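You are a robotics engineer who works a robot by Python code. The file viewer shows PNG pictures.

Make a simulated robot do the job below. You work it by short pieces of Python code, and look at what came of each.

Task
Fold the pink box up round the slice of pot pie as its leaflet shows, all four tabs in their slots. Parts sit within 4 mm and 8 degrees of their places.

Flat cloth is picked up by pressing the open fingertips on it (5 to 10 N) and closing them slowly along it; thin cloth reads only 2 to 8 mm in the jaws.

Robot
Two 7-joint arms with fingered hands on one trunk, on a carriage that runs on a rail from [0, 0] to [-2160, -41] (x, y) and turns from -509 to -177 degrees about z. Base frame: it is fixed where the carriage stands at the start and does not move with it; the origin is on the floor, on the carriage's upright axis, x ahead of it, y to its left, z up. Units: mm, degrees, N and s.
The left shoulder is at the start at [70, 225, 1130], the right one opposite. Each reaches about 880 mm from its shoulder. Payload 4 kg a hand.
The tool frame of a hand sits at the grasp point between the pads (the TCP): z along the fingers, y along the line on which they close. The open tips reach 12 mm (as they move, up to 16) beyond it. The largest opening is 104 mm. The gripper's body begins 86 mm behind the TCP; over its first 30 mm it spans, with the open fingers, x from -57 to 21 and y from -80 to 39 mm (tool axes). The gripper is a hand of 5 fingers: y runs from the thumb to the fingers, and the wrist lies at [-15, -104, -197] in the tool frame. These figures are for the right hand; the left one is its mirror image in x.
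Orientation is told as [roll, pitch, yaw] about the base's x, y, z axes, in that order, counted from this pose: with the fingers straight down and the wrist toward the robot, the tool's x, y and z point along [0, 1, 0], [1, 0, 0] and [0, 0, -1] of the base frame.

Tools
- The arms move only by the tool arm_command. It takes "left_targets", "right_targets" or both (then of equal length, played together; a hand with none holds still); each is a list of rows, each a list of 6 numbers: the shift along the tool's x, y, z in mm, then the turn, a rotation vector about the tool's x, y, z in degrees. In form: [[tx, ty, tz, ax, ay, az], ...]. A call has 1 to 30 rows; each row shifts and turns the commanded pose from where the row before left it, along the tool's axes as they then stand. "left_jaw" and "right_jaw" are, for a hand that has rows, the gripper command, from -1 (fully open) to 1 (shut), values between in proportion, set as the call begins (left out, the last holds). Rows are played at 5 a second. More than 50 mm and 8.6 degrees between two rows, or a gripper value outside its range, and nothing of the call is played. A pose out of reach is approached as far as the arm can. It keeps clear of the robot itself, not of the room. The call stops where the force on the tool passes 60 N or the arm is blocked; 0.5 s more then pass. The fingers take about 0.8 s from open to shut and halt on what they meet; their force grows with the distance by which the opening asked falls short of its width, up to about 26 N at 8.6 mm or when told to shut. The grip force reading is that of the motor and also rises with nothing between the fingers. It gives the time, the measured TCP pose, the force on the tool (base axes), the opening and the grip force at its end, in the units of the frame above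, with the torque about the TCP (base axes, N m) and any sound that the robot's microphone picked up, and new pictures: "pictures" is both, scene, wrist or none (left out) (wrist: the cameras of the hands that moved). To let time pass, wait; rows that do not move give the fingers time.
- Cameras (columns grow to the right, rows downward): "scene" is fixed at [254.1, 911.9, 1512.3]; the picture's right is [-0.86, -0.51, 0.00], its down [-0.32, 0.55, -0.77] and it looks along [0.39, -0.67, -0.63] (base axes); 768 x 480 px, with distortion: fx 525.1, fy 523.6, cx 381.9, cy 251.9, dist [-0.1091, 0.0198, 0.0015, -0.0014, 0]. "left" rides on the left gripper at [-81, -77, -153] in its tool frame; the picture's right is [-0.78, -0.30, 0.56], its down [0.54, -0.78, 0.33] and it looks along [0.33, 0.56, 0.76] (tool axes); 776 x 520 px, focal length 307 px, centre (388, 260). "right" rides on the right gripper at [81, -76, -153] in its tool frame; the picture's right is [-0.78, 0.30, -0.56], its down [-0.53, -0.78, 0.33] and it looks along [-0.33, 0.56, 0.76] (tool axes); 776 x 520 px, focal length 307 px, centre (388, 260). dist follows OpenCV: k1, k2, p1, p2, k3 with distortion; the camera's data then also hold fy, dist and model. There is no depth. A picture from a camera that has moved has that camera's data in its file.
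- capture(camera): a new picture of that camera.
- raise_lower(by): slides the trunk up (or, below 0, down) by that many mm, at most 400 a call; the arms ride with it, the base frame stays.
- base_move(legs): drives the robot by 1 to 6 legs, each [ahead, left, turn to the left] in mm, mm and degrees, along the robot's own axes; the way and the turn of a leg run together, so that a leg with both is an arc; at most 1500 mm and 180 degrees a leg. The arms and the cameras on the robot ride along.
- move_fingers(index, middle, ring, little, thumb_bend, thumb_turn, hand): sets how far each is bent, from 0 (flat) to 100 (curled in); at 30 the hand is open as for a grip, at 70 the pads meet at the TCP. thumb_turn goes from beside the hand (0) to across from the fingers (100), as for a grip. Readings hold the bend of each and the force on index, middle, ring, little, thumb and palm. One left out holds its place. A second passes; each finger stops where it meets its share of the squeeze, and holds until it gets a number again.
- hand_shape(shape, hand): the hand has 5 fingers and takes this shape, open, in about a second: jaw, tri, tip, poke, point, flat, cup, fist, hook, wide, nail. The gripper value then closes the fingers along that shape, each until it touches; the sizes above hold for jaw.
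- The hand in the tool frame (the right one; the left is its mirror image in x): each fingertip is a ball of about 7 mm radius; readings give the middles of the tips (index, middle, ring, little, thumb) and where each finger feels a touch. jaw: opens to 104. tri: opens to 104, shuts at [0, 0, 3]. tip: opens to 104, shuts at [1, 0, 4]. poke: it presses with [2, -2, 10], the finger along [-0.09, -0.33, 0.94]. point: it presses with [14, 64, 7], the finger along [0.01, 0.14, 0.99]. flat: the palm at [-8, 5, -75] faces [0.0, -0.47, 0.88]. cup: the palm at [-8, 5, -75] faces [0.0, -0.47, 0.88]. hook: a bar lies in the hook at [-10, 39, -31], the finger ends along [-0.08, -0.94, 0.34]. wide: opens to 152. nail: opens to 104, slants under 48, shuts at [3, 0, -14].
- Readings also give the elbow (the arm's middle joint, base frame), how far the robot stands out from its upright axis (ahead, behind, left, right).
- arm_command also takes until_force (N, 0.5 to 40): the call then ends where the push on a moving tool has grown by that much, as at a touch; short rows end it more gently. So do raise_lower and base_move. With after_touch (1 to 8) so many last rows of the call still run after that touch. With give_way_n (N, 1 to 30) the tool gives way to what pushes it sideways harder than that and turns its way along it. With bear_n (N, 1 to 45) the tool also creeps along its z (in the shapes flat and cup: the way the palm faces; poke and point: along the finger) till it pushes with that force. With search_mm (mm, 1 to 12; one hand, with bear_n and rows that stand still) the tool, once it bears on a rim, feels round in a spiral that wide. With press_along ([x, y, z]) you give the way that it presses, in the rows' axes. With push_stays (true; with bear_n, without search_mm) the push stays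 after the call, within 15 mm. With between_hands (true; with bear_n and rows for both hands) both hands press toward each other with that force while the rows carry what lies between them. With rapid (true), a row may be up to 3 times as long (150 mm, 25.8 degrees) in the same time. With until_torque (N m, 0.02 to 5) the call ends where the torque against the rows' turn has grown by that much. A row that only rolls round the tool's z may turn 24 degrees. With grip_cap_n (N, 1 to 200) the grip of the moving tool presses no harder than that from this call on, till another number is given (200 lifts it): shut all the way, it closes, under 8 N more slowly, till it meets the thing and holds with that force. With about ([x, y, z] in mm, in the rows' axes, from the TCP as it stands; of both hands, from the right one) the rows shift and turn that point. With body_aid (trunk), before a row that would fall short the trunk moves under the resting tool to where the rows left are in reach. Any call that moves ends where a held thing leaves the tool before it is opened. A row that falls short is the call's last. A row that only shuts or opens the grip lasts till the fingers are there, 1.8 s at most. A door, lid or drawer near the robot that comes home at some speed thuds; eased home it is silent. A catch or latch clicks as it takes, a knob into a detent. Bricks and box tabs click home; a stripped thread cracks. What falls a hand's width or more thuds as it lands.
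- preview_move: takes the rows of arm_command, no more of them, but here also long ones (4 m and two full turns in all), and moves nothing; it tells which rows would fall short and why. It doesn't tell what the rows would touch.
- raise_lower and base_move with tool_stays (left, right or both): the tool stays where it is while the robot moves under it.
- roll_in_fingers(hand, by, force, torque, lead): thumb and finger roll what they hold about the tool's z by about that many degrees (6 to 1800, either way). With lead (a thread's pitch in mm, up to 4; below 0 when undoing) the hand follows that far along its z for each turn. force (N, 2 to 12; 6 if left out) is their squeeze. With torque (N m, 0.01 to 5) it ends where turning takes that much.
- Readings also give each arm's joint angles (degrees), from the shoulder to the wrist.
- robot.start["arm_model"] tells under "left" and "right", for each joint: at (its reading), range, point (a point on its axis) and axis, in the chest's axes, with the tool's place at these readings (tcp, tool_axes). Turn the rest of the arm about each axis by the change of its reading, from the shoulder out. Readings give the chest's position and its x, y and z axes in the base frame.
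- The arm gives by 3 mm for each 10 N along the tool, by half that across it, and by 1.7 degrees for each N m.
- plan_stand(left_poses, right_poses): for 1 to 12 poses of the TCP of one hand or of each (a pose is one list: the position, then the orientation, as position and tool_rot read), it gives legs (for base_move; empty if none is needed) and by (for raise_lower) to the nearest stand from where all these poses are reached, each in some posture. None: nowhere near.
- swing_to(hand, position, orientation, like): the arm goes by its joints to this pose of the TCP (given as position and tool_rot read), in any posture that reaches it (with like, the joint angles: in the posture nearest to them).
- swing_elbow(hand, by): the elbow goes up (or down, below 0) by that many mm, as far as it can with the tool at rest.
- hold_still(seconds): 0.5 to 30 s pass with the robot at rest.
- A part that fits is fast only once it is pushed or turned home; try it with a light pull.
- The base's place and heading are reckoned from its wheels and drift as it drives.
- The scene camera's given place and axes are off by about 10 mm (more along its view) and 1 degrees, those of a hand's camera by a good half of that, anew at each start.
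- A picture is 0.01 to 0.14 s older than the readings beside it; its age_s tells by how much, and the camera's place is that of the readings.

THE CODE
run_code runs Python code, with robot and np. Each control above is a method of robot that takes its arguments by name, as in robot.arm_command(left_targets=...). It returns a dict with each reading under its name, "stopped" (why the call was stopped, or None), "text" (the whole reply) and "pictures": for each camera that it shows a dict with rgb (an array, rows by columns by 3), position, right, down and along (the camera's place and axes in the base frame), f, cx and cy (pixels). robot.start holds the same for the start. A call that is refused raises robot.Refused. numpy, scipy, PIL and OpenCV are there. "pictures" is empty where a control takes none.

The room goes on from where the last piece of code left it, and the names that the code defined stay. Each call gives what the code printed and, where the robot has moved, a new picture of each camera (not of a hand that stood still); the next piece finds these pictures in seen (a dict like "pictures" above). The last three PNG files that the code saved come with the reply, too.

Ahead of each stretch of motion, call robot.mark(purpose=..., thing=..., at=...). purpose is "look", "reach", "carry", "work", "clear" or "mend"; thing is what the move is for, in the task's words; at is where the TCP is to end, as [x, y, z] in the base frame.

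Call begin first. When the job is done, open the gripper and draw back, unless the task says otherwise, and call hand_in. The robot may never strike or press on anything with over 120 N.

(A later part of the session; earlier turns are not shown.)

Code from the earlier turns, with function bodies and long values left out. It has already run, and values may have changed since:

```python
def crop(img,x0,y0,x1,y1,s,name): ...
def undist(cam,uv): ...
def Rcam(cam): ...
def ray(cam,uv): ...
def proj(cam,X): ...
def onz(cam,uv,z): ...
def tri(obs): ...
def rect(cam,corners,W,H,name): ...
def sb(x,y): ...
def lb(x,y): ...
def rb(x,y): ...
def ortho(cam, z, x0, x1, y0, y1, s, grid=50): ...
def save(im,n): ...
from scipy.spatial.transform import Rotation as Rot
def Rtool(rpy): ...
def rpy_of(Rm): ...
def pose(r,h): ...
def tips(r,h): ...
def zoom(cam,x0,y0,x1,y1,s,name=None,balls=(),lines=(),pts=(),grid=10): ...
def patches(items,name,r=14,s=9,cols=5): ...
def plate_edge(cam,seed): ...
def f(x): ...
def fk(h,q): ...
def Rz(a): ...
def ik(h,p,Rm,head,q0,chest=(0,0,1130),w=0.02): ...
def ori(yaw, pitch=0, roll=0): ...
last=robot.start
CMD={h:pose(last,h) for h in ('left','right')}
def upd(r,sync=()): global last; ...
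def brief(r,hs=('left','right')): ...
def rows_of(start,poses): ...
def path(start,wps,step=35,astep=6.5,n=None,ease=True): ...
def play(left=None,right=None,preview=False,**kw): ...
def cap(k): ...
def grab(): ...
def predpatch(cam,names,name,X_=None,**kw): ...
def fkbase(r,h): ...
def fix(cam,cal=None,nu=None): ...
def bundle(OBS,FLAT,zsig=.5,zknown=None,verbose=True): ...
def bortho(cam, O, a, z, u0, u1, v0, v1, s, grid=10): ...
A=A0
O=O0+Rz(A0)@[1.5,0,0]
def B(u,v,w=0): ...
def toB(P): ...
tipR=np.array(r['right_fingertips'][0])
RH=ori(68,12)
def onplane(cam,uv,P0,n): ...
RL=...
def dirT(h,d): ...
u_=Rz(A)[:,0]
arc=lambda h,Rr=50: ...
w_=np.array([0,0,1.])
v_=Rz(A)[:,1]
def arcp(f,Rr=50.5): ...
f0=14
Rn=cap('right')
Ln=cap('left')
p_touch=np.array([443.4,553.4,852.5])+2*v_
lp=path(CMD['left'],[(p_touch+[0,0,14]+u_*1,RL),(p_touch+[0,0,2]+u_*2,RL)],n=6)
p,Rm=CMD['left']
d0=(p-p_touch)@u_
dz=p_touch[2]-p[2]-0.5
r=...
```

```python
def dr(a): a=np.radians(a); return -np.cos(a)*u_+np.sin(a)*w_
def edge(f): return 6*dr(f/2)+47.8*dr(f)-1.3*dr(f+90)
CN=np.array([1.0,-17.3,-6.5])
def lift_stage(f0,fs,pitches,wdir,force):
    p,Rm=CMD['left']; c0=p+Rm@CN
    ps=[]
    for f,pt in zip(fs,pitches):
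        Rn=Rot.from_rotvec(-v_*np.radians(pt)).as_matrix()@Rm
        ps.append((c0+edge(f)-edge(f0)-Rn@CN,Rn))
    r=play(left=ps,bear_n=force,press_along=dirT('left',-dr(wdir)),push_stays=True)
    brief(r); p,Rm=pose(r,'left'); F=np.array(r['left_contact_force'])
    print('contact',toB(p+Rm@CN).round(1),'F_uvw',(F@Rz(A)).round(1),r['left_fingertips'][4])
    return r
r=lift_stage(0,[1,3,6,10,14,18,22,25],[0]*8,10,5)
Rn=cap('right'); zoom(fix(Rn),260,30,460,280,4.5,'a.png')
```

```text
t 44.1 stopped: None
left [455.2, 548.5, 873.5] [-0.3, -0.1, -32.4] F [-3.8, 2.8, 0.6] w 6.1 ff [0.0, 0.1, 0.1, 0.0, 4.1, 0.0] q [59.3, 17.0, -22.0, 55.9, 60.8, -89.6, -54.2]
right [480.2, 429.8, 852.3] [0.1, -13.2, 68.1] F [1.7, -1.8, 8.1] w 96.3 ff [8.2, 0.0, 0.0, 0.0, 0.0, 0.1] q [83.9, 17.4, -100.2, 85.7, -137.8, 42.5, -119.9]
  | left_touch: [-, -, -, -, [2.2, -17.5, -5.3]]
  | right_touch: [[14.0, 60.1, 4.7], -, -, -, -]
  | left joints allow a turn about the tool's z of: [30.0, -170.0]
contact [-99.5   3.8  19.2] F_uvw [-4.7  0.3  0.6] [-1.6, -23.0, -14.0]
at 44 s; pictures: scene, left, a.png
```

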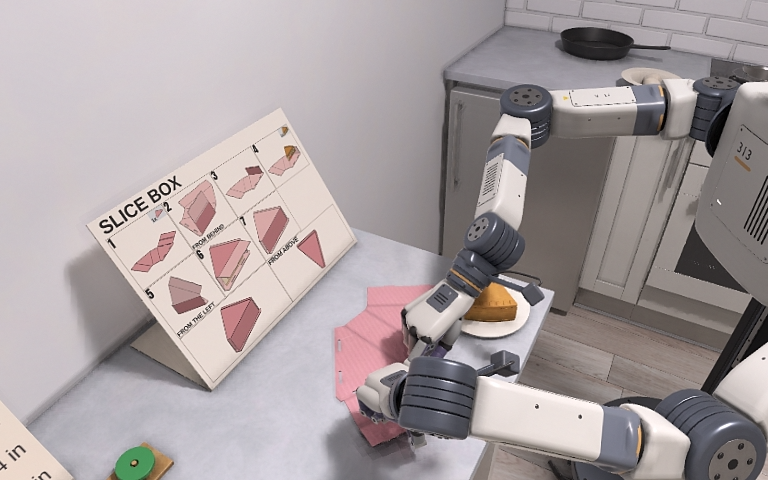

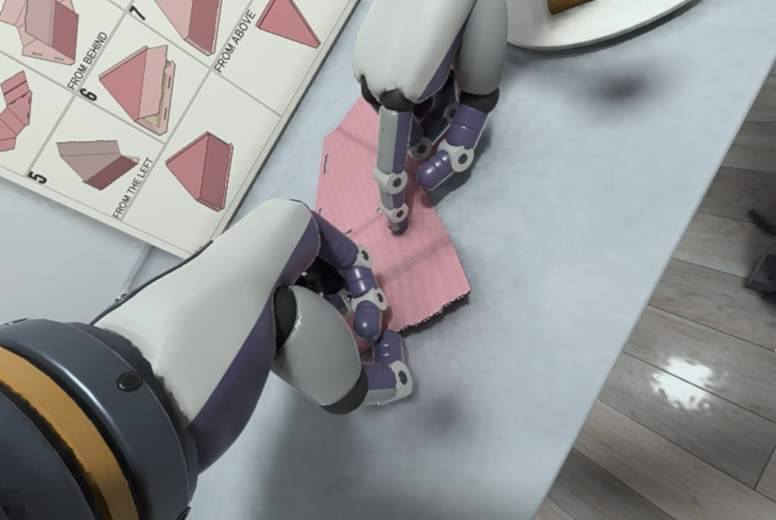

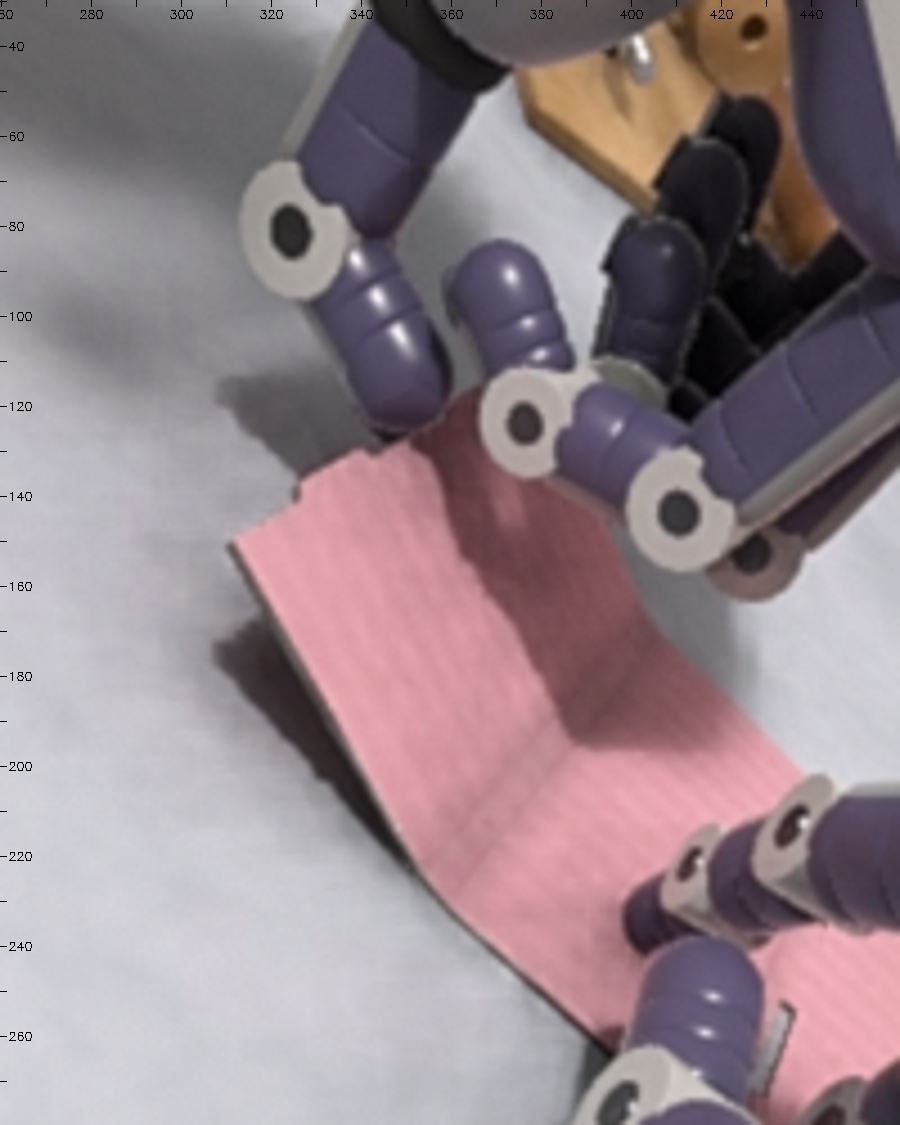

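```python
r=lift_stage(24,[26,29,33,38,43,48,53,58,62],[0]*9,42,7)
Rn=cap('right'); zoom(fix(Rn),280,20,480,270,4.5,'a.png')
```

```text
t 46.5 stopped: None
left [475.9, 536.6, 898.5] [-0.2, -0.1, -32.4] F [-1.9, 1.7, 2.8] w 4.3 ff [0.0, 0.0, 0.1, 0.1, 3.5, 0.0] q [62.9, 14.6, -22.9, 53.8, 60.0, -90.2, -52.3]
right [480.3, 429.3, 851.8] [0.1, -13.1, 68.1] F [0.8, -1.1, 6.7] w 96.3 ff [7.3, 0.0, 0.0, 0.0, 0.0, 0.0] q [83.9, 17.4, -100.2, 85.7, -137.8, 42.6, -119.9]
  | left_touch: [-, -, -, -, [2.1, -16.4, -7.2]]
  | right_touch: [[13.9, 62.0, 3.7], -, -, -, -]
  | left joints allow a turn about the tool's z of: [30.0, -170.0]
contact [-75.7   4.9  44.2] F_uvw [-2.5  0.4  2.8] [-1.3, -22.0, -15.2]
at 46 s; pictures: scene, left, a.png
```

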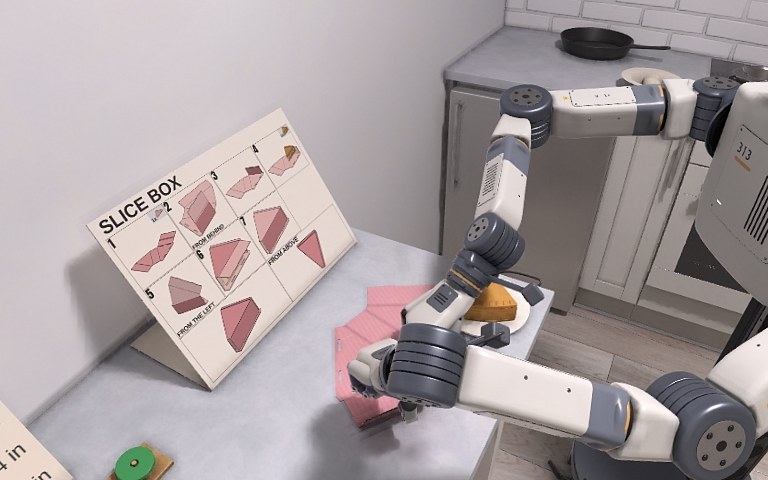

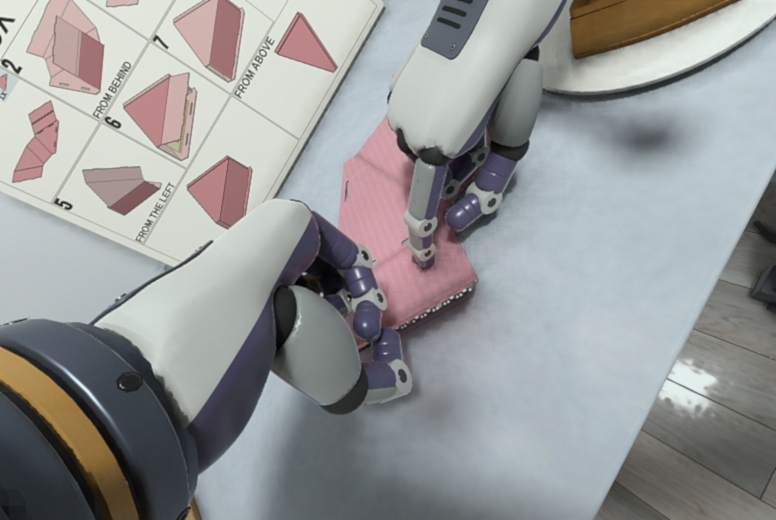

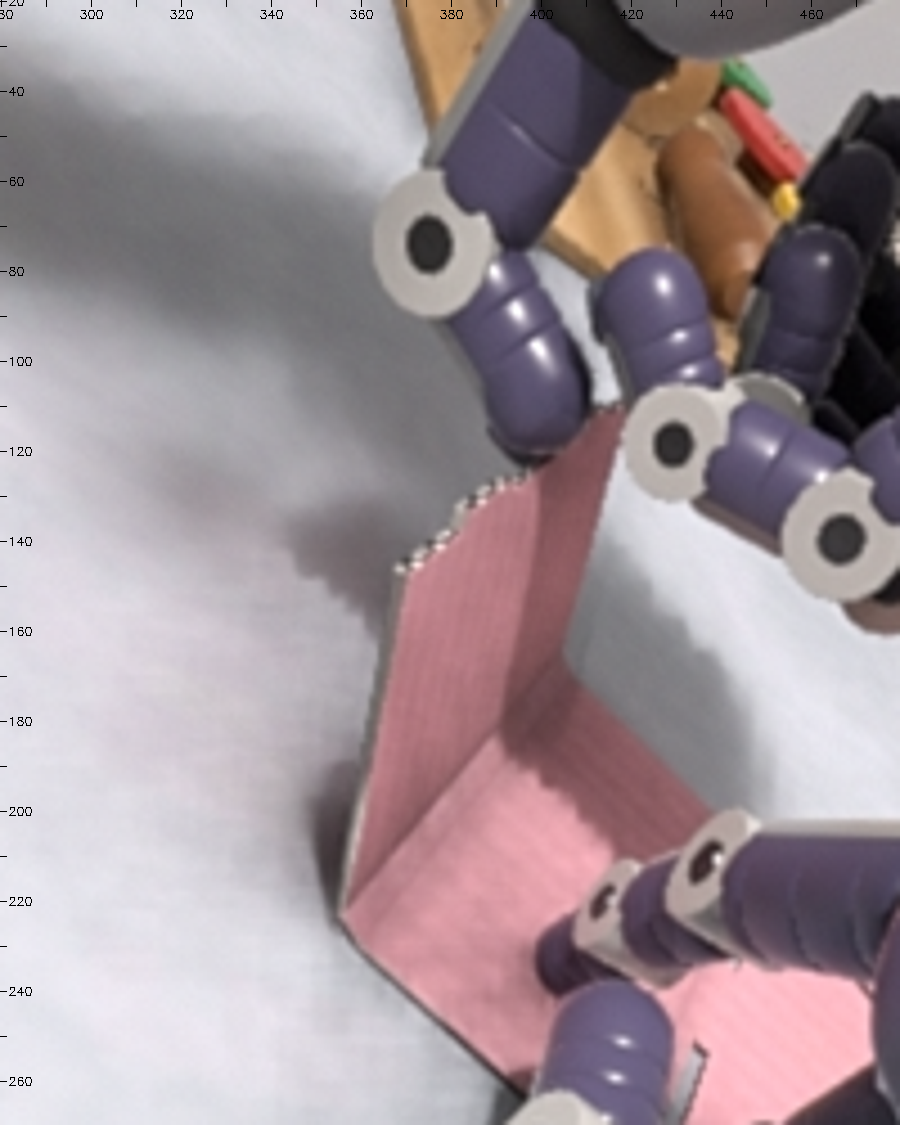

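```python
_edge=edge
def edge(f): return 6*dr(31)+(47.8-0.8*min(1,max(0,(f-63)/10)))*dr(f)-1.3*dr(f+90)
fs=[65,68,73,78,83,88,93,98,102,104]
p,Rm=CMD['left']; c0=p+Rm@CN
ps=[]
for f,pt in zip(fs,np.linspace(1,20,10)):
    Rn_=Rot.from_rotvec(-v_*np.radians(pt)).as_matrix()@Rm; ps.append((c0+edge(f)-edge(63)-Rn_@CN,Rn_))
print(rpy_of(ps[-1][1])); _=play(left=ps,preview=True)
r=lift_stage(63,fs,np.linspace(1,20,10),88,5)
Rn=cap('right'); zoom(fix(Rn),320,20,520,270,4.5,'a.png')
```

```text
[ -0.21879417 -20.09999154 -32.39665328]
every row is in reach
left fingertips at the last pose, as now bent (base frame): [[479.0, 528.0, 934.0], [494.0, 534.0, 951.0], [497.0, 551.0, 957.0], [501.0, 563.0, 962.0], [482.0, 529.0, 914.0]]
t 49.0 stopped: None
left [504.9, 517.2, 906.3] [0.0, -19.9, -32.8] F [-1.1, 0.2, 2.2] w 3.0 ff [0.0, 0.0, 0.0, 0.0, 2.1, 0.0] q [56.6, 13.0, -13.3, 55.7, 69.4, -81.6, -59.1]
right [480.4, 428.6, 852.0] [0.1, -13.1, 68.1] F [1.9, 0.6, 6.8] w 96.3 ff [7.6, 0.0, 0.1, 0.0, 0.0, 0.0] q [83.9, 17.4, -100.2, 85.8, -137.8, 42.6, -119.9]
  | left_touch: [-, -, -, -, [2.5, -15.3, -8.9]]
  | right_touch: [[14.1, 61.5, 3.3], -, -, -, -]
  | left joints allow a turn about the tool's z of: [30.0, -180.0]
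contact [-42.    4.2  45.8] F_uvw [-1.  -0.4  2.2] [-2.6, -19.3, -15.5]
at 49 s; pictures: scene, left, a.png
```

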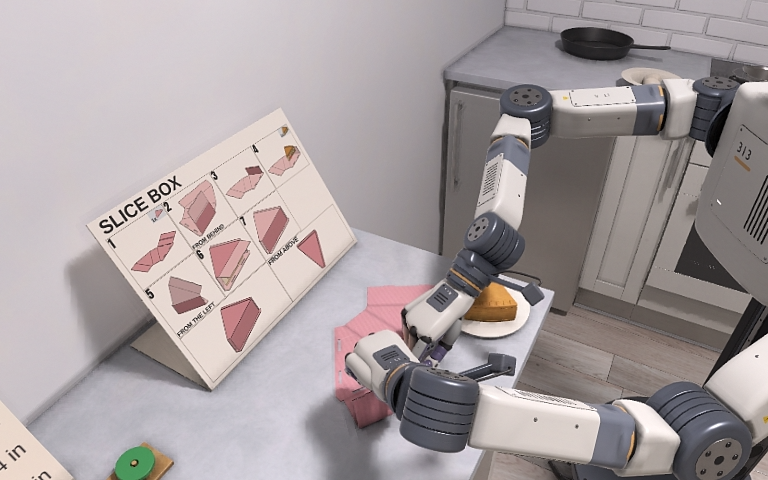

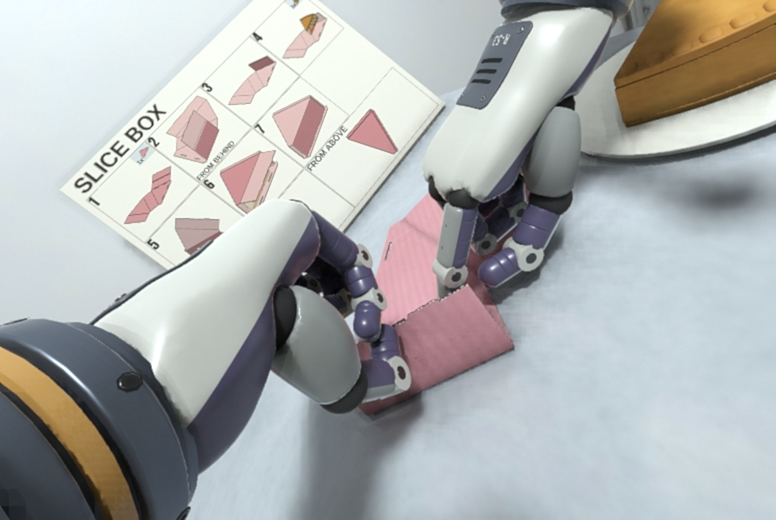

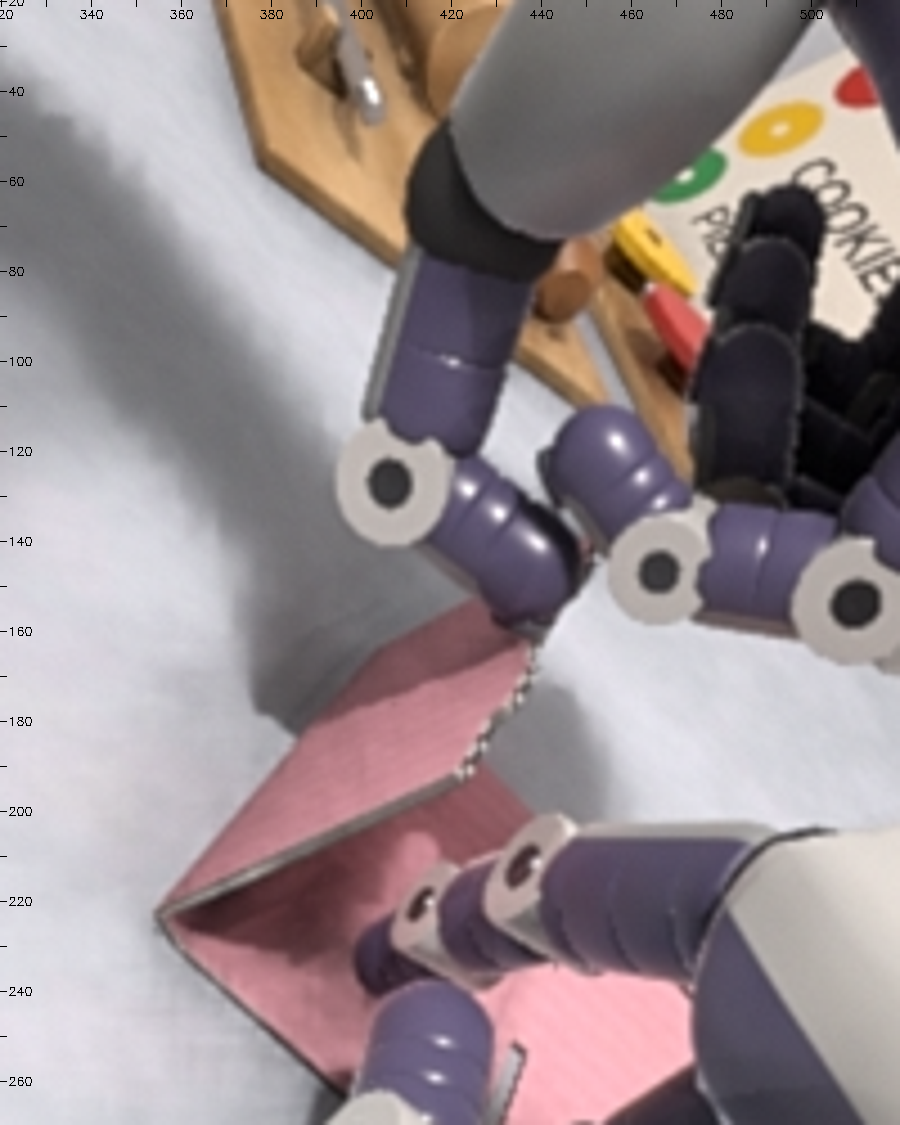

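```python
robot.mark(purpose='clear',thing='pink box: back flap',at=B(-70,4,48).round().tolist())
CMD['left']=pose(last,'left'); p,Rm=CMD['left']
def edge(f): return 47.5*dr(f)
r=play(left=[(p+edge(f)-edge(105),Rm) for f in (101,94,85,76,68,62)]); brief(r)
Rn=cap('right'); zoom(fix(Rn),300,20,500,270,4.5,'a.png')
```

```text
t 50.7 stopped: None
left [475.4, 535.2, 902.0] [0.0, -19.9, -32.8] F [-1.5, 0.0, 1.4] w 3.3 ff [0.0, 0.0, 0.1, 0.0, 2.1, 0.0] q [54.0, 16.3, -11.5, 59.2, 71.2, -84.0, -59.6]
right [480.0, 428.7, 852.3] [0.1, -13.1, 68.2] F [0.5, 0.9, 7.5] w 0.0 ff [8.2, 0.0, 0.0, 0.0, 0.0, 0.0] q [83.9, 17.5, -100.2, 85.9, -137.8, 42.5, -119.9]
  | left_touch: [-, -, -, -, [2.1, -13.8, -8.2]]
  | right_touch: [[13.0, 61.7, 3.8], -, -, -, -]
  | left joints allow a turn about the tool's z of: [40.0, -190.0]
at 51 s; pictures: scene, right, left, a.png
```

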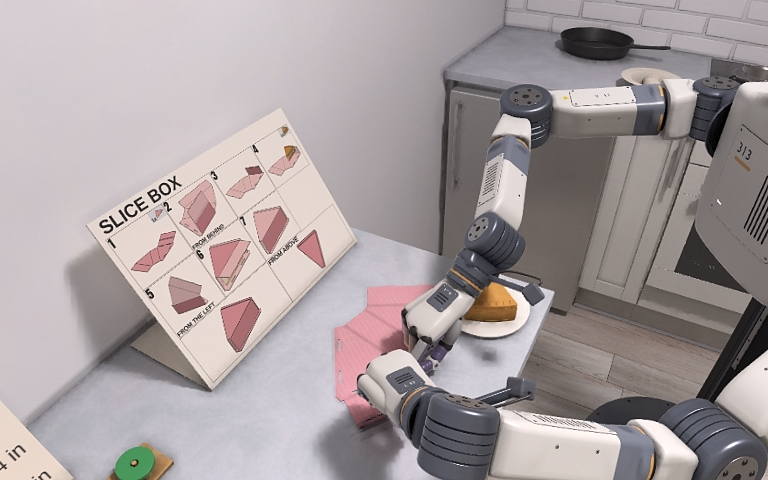

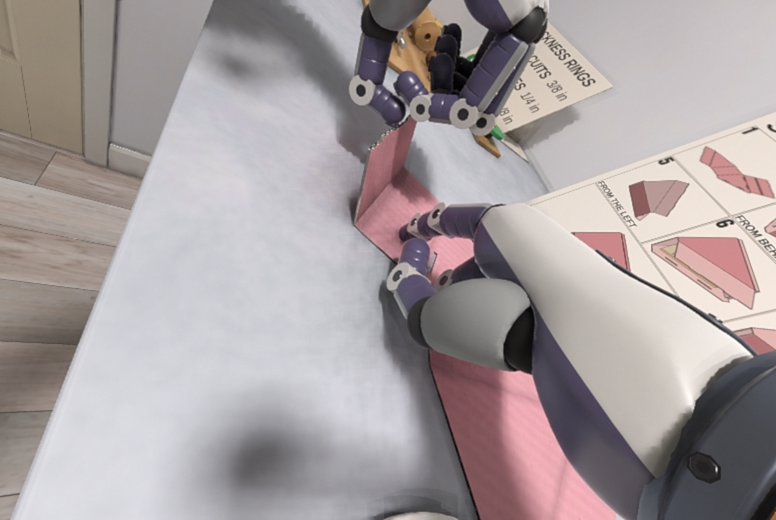

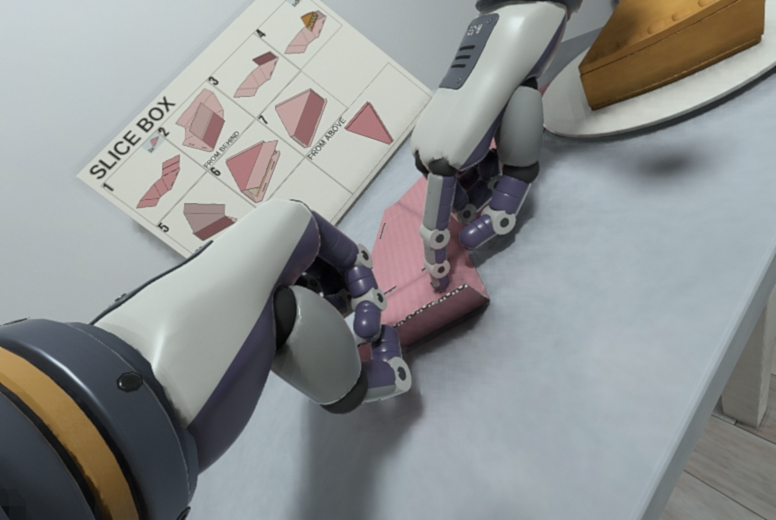

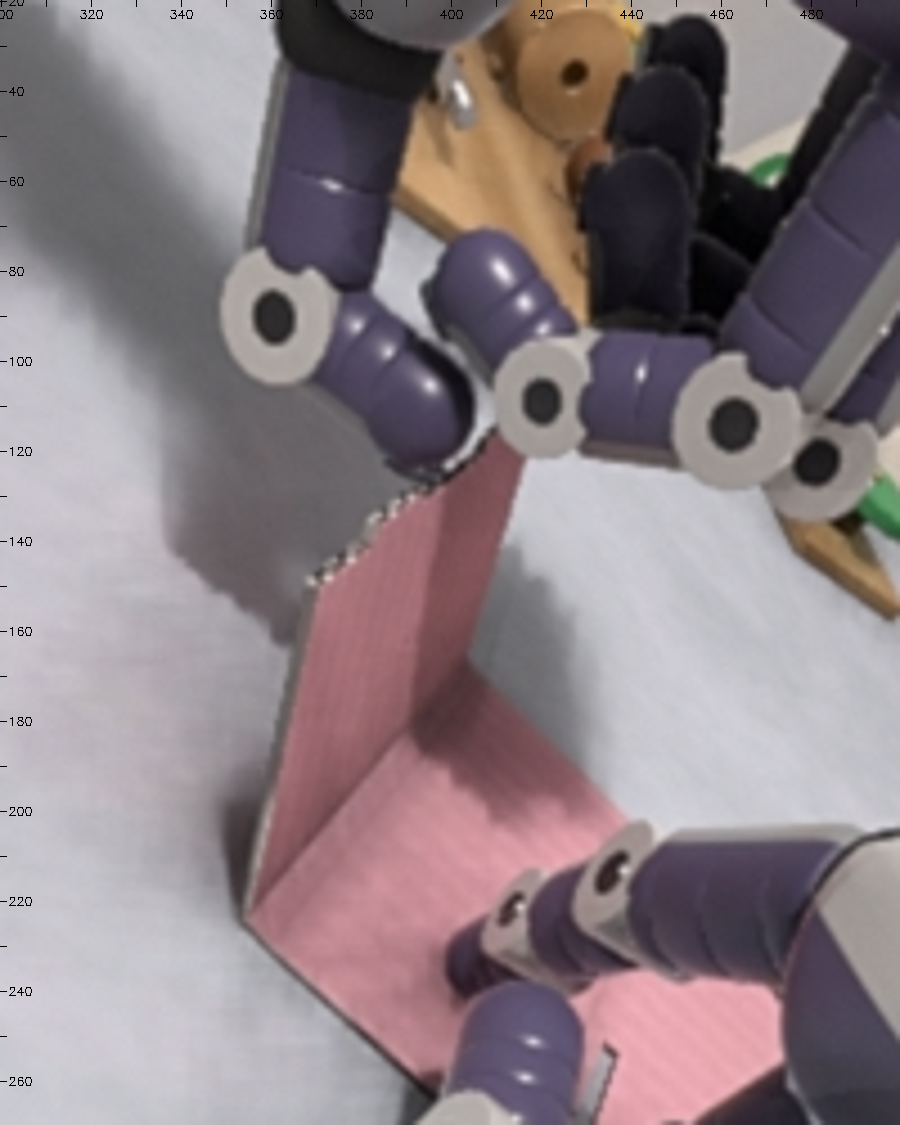

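```python
r=upd(robot.hold_still(seconds=1.5)); print(r['text'][:900])
def mom(r,F=None):
    p,Rm=pose(r,'left'); c=toB(p+Rm@[2,-14,-8.3]); F=np.array(r['left_contact_force'] if F is None else F)@Rz(A)
    return c.round(1),F.round(2),-F[0]*c[2]+F[2]*(c[0]+55.5)
print([k for k in r if 'mean' in k]); print(mom(r))
```

```text
time_s: 52.2
left_position: [475.2, 535.3, 901.8]
left_tool_rot: [0.0, -19.8, -32.8]
left_contact_force: [-1.5, 0.9, 2.0]
left_mean force: [-1.03, 0.55, 2.33]
left_ft_torque: [0.0, 0.06, -0.01]
left_grip_width: 3.3
left_grip_force: 1.7
left_shape: fingers
left_bend: [88.0, 93.0, 95.0, 96.0, 50.0, 100.0]
left_finger forces: [0.0, 0.0, 0.0, 0.0, 3.0, 0.0]
left_fingertips: [[-5.0, -17.3, -33.9], [8.6, -2.7, -46.8], [25.5, -6.7, -54.9], [37.1, -8.0, -60.7], [-2.6, -19.3, -15.5]]
left_touch: [-, -, -, -, [2.6, -14.0, -8.0]]
left_joint angles: [54.0, 16.4, -11.5, 59.3, 71.1, -84.0, -59.6]
left_elbow: [96.5, 460.4, 951.1]
right_position: [480.2, 428.8, 852.0]
right_tool_rot: [0.1, -13.0, 68.2]
right_contact_force: [0.8, -0.4, 7.6]
right_mean force: [1.05, 0.34, 8.08]
right_still pressing with: 8
right_ft_torque: [0.5, -0.09, -0.1]
right_grip_width: 95.8
right_grip_force: 0.1
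right_shape: point

['left_mean force', 'right_mean force']
(array([-74.2,   4.5,  44.1]), array([-1.75, -0.05,  2.  ]), np.float64(39.62049354392188))
at 52 s; pictures: scene, right
```

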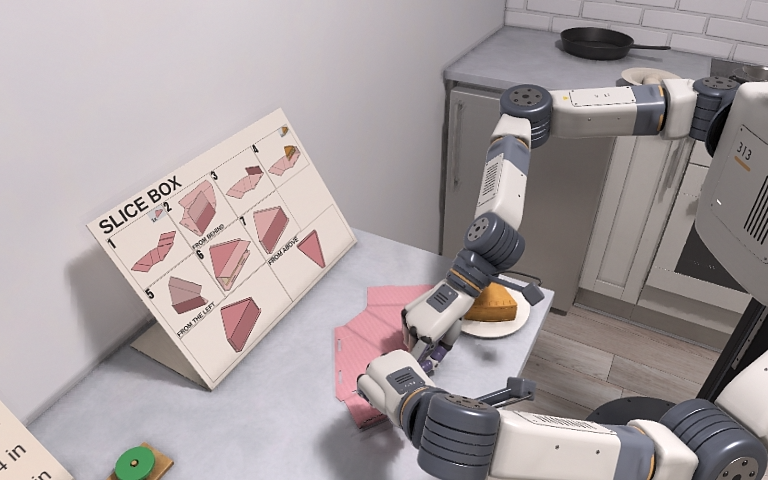

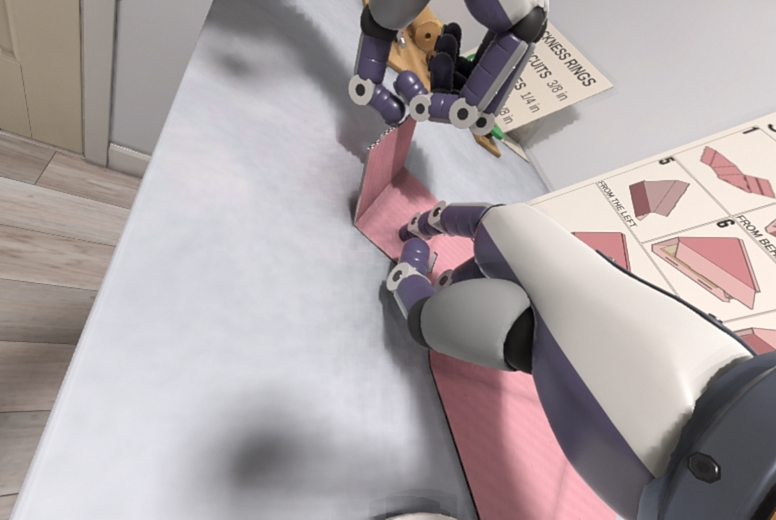

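```python
robot.mark(purpose='reach',thing='pink box: hold the floor, raise the back wall',at=(B(85,0,7)-RH@tipR).round().tolist())
CMD['left']=pose(last,'left'); CMD['right']=pose(last,'right')
pl,Rl=CMD['left']; pr,Rr_=CMD['right']
RL=ori(A,20); RH=ori(68,14)
lp=path(CMD['left'],[(pl-u_*4+w_*5,Rl),(pl-u_*30+w_*18,RL),(B(-135,0,68),RL)],n=9)
rp=[CMD['right']]+path(CMD['right'],[(pr+w_*14+u_*2,Rr_),(B(35,-14,28)-RH@tipR,RH),(B(80,-2,20)-RH@tipR,RH),(B(85,-1,10)-RH@tipR,RH)],n=10)
_=play(left=lp,right=rp,preview=True)
r=play(left=lp,right=rp); brief(r); print(toB(tips(r,'right')).round(1))
```

```text
every row is in reach
left fingertips at the last pose, as now bent (base frame): [[384.0, 585.0, 953.0], [398.0, 592.0, 970.0], [401.0, 609.0, 976.0], [405.0, 621.0, 982.0], [388.0, 585.0, 935.0]]
right fingertips at the last pose, as now bent (base frame): [[594.0, 456.0, 864.0], [585.0, 372.0, 905.0], [598.0, 363.0, 910.0], [609.0, 357.0, 914.0], [577.0, 423.0, 884.0]]
t 54.8 stopped: None
left [410.1, 575.2, 926.0] [0.0, -20.0, -32.2] F [0.3, 0.4, 0.0] w 4.0 ff [0.1, 0.0, 0.0, 0.0, 0.0, 0.1] q [51.4, 23.8, -7.1, 65.9, 75.4, -90.5, -58.1]
right [583.4, 393.1, 852.4] [0.0, -13.0, 68.3] F [0.0, -0.4, 3.1] w 0.0 ff [2.2, 0.0, 0.0, 0.0, 0.0, 0.0] q [86.1, 24.0, -102.8, 76.6, -121.4, 30.9, -139.1]
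  | right_touch: [[14.0, 62.8, 5.4], -, -, -, -]
  | left joints allow a turn about the tool's z of: [50.0, -220.0]
  | right joints allow a turn about the tool's z of: [120.0, -10.0]
[[ 83.9  -1.9   6. ]
 [122.  -77.3  46.4]
 [137.7 -78.8  50.8]
 [150.6 -76.9  55.1]
 [ 87.  -39.4  25.6]]
at 55 s; pictures: scene, right, left
```

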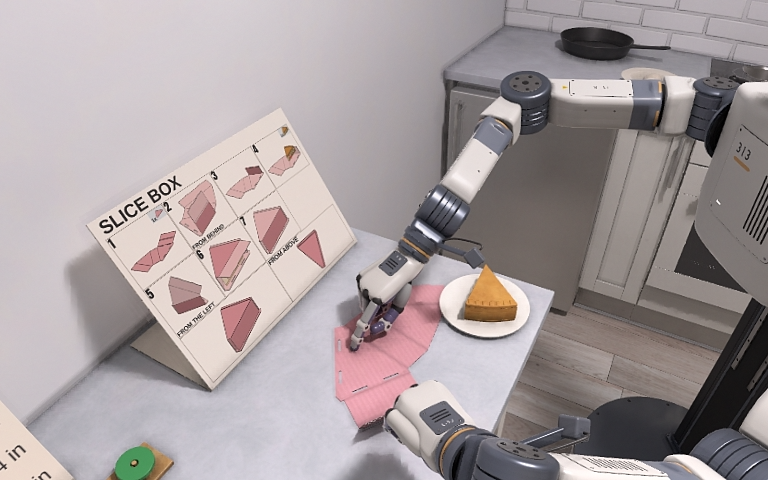

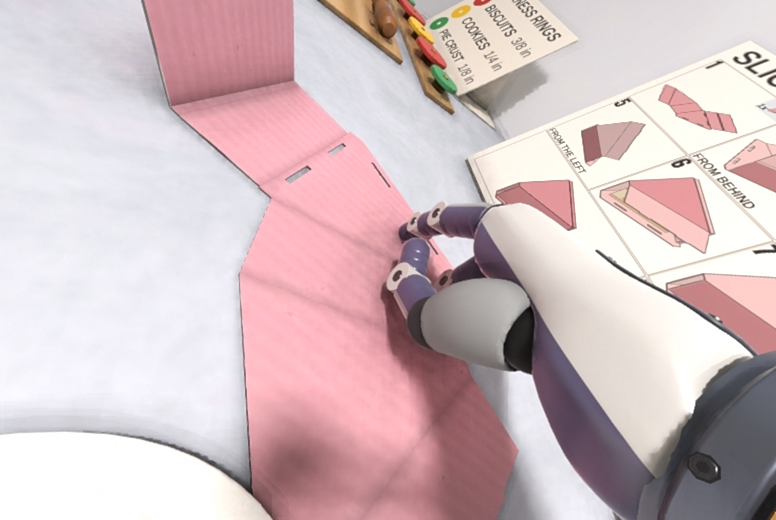

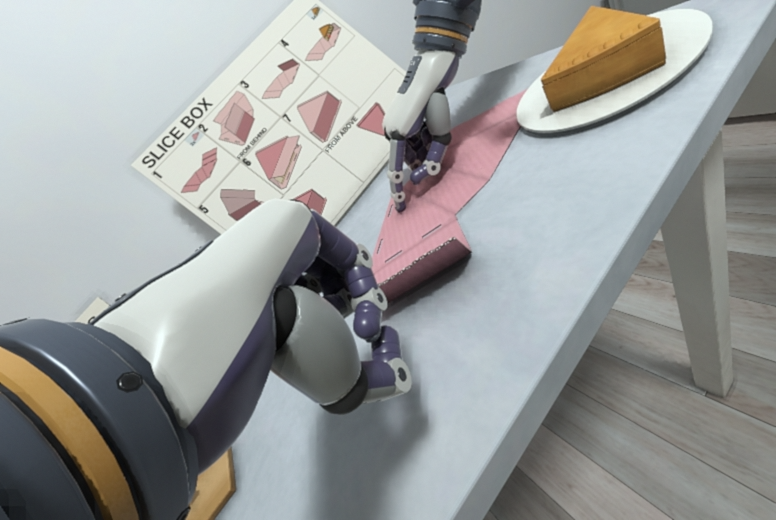

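```python
CMD['right']=pose(last,'right')
r=play(right=[CMD['right']]*3,bear_n=9,press_along=dirT('right',[0,0,-1]),push_stays=True); brief(r,['right'])
r=upd(robot.hand_shape(shape='tri',hand='left')); print(r['left_fingertips'])
FLOOR=[(0,-55.5),(8.5,-56),(137.5,-5.5),(141,12.5),(11.5,63.5),(0,59.5),(0,-55.5)]
SLOTS=[[(4.2,-39),(7.8,-39),(7.8,-13),(4.2,-13),(4.2,-39)],[(4.2,39),(7.8,39),(7.8,13),(4.2,13),(4.2,39)],[(29,46.3),(52,37.3),(53.3,40.7),(30.3,49.7),(29,46.3)],[(89,22.8),(112,13.9),(113.3,17.3),(90.3,26.2),(89,22.8)]]
PAN={'back':[(0,-55),(-49.5,-55),(-49.5,55),(0,55)],'strip':[(-49.5,-55),(-55.5,-55),(-55.5,55),(-49.5,55)],
'flap':[(-55.5,-55),(-103.3,-55),(-103.3,-37),(-105.3,-35),(-105.3,-17),(-103.3,-15),(-103.3,15),(-105.3,17),(-105.3,35),(-103.3,37),(-103.3,55),(-55.5,55)],
'wallL':[(8.5,-56),(26.5,-102.1),(155.5,-51.6),(137.5,-5.5)],'lid':[(26.5,-102.1),(103,-184),(163,-59.5),(155.5,-51.6)],'wallR':[(103,-184),(147.3,-205.5),(207,-80.5),(163,-59.5)]}
HINGE={'back':((0,-55),(0,55)),'strip':((-49.5,-55),(-49.5,55)),'flap':((-55.5,-55),(-55.5,55)),'wallL':((137.5,-5.5),(8.5,-56)),'lid':((155.5,-51.6),(26.5,-102.1)),'wallR':((163,-59.5),(103,-184))}
def hT(k,a):
    p,q=[np.r_[x,0.] for x in HINGE[k]]; ax=(q-p)/np.linalg.norm(q-p); Rm=Rot.from_rotvec(ax*np.radians(a)).as_matrix()
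    T=np.eye(4); T[:3,:3]=Rm; T[:3,3]=p-Rm@p; return T
def frames(ang,O_=None,A_=None):
    W=np.eye(4); W[:3,:3]=Rz(A if A_ is None else A_); W[:3,3]=O if O_ is None else O_
    F={'floor':W}
    for ch in (('back','strip','flap'),('wallL','lid','wallR')):
        T=W
        for k in ch: T=T@hT(k,ang.get(k,0)); F[k]=T
    return F
def tp(T,P):
    P=np.atleast_2d(np.array(P,float))
    if P.shape[1]==2: P=np.c_[P,np.zeros(len(P))]
    return P@T[:3,:3].T+T[:3,3]
def wire(ang,O_=None,A_=None):
    F=frames(ang,O_,A_); Ls=[tp(F['floor'],FLOOR)]+[tp(F['floor'],s) for s in SLOTS]
    return Ls+[tp(F[k],v+[v[0]]) for k,v in PAN.items()]
Rn,Ln,Sn=cap('right'),cap('left'),cap('scene')
ang={'flap':58}
zoom(fix(Rn),120,0,540,520,2.5,'a.png',lines=wire(ang),grid=20); zoom(fix(Ln),330,80,560,440,3.5,'b.png',lines=wire(ang),balls=[(x,7) for x in tips(last,'left')]); zoom(fix(Sn),310,270,480,460,6,'c.png',lines=wire(ang))
```

```text
t 55.9 stopped: None
right [583.1, 395.1, 850.8] [0.2, -13.9, 68.3] F [0.4, -0.5, 5.1] w 0.0 ff [6.3, 0.0, 0.0, 0.0, 0.0, 0.0] q [85.4, 24.3, -102.5, 76.8, -123.1, 30.1, -138.0]
  | left_mean force: [-0.07, -0.07, -0.1]
  | right_mean force: [-0.47, -1.23, 4.81]
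  | right_touch: [[13.8, 62.8, 4.2], -, -, -, -]
  | right joints allow a turn about the tool's z of: [120.0, -10.0]
[[-8.7, 56.1, 3.3], [9.3, 56.9, 3.7], [25.5, -6.7, -54.9], [37.1, -8.0, -60.7], [-0.8, -58.8, 1.8]]
at 57 s; pictures: scene, right, left, a.png, b.png, c.png
```

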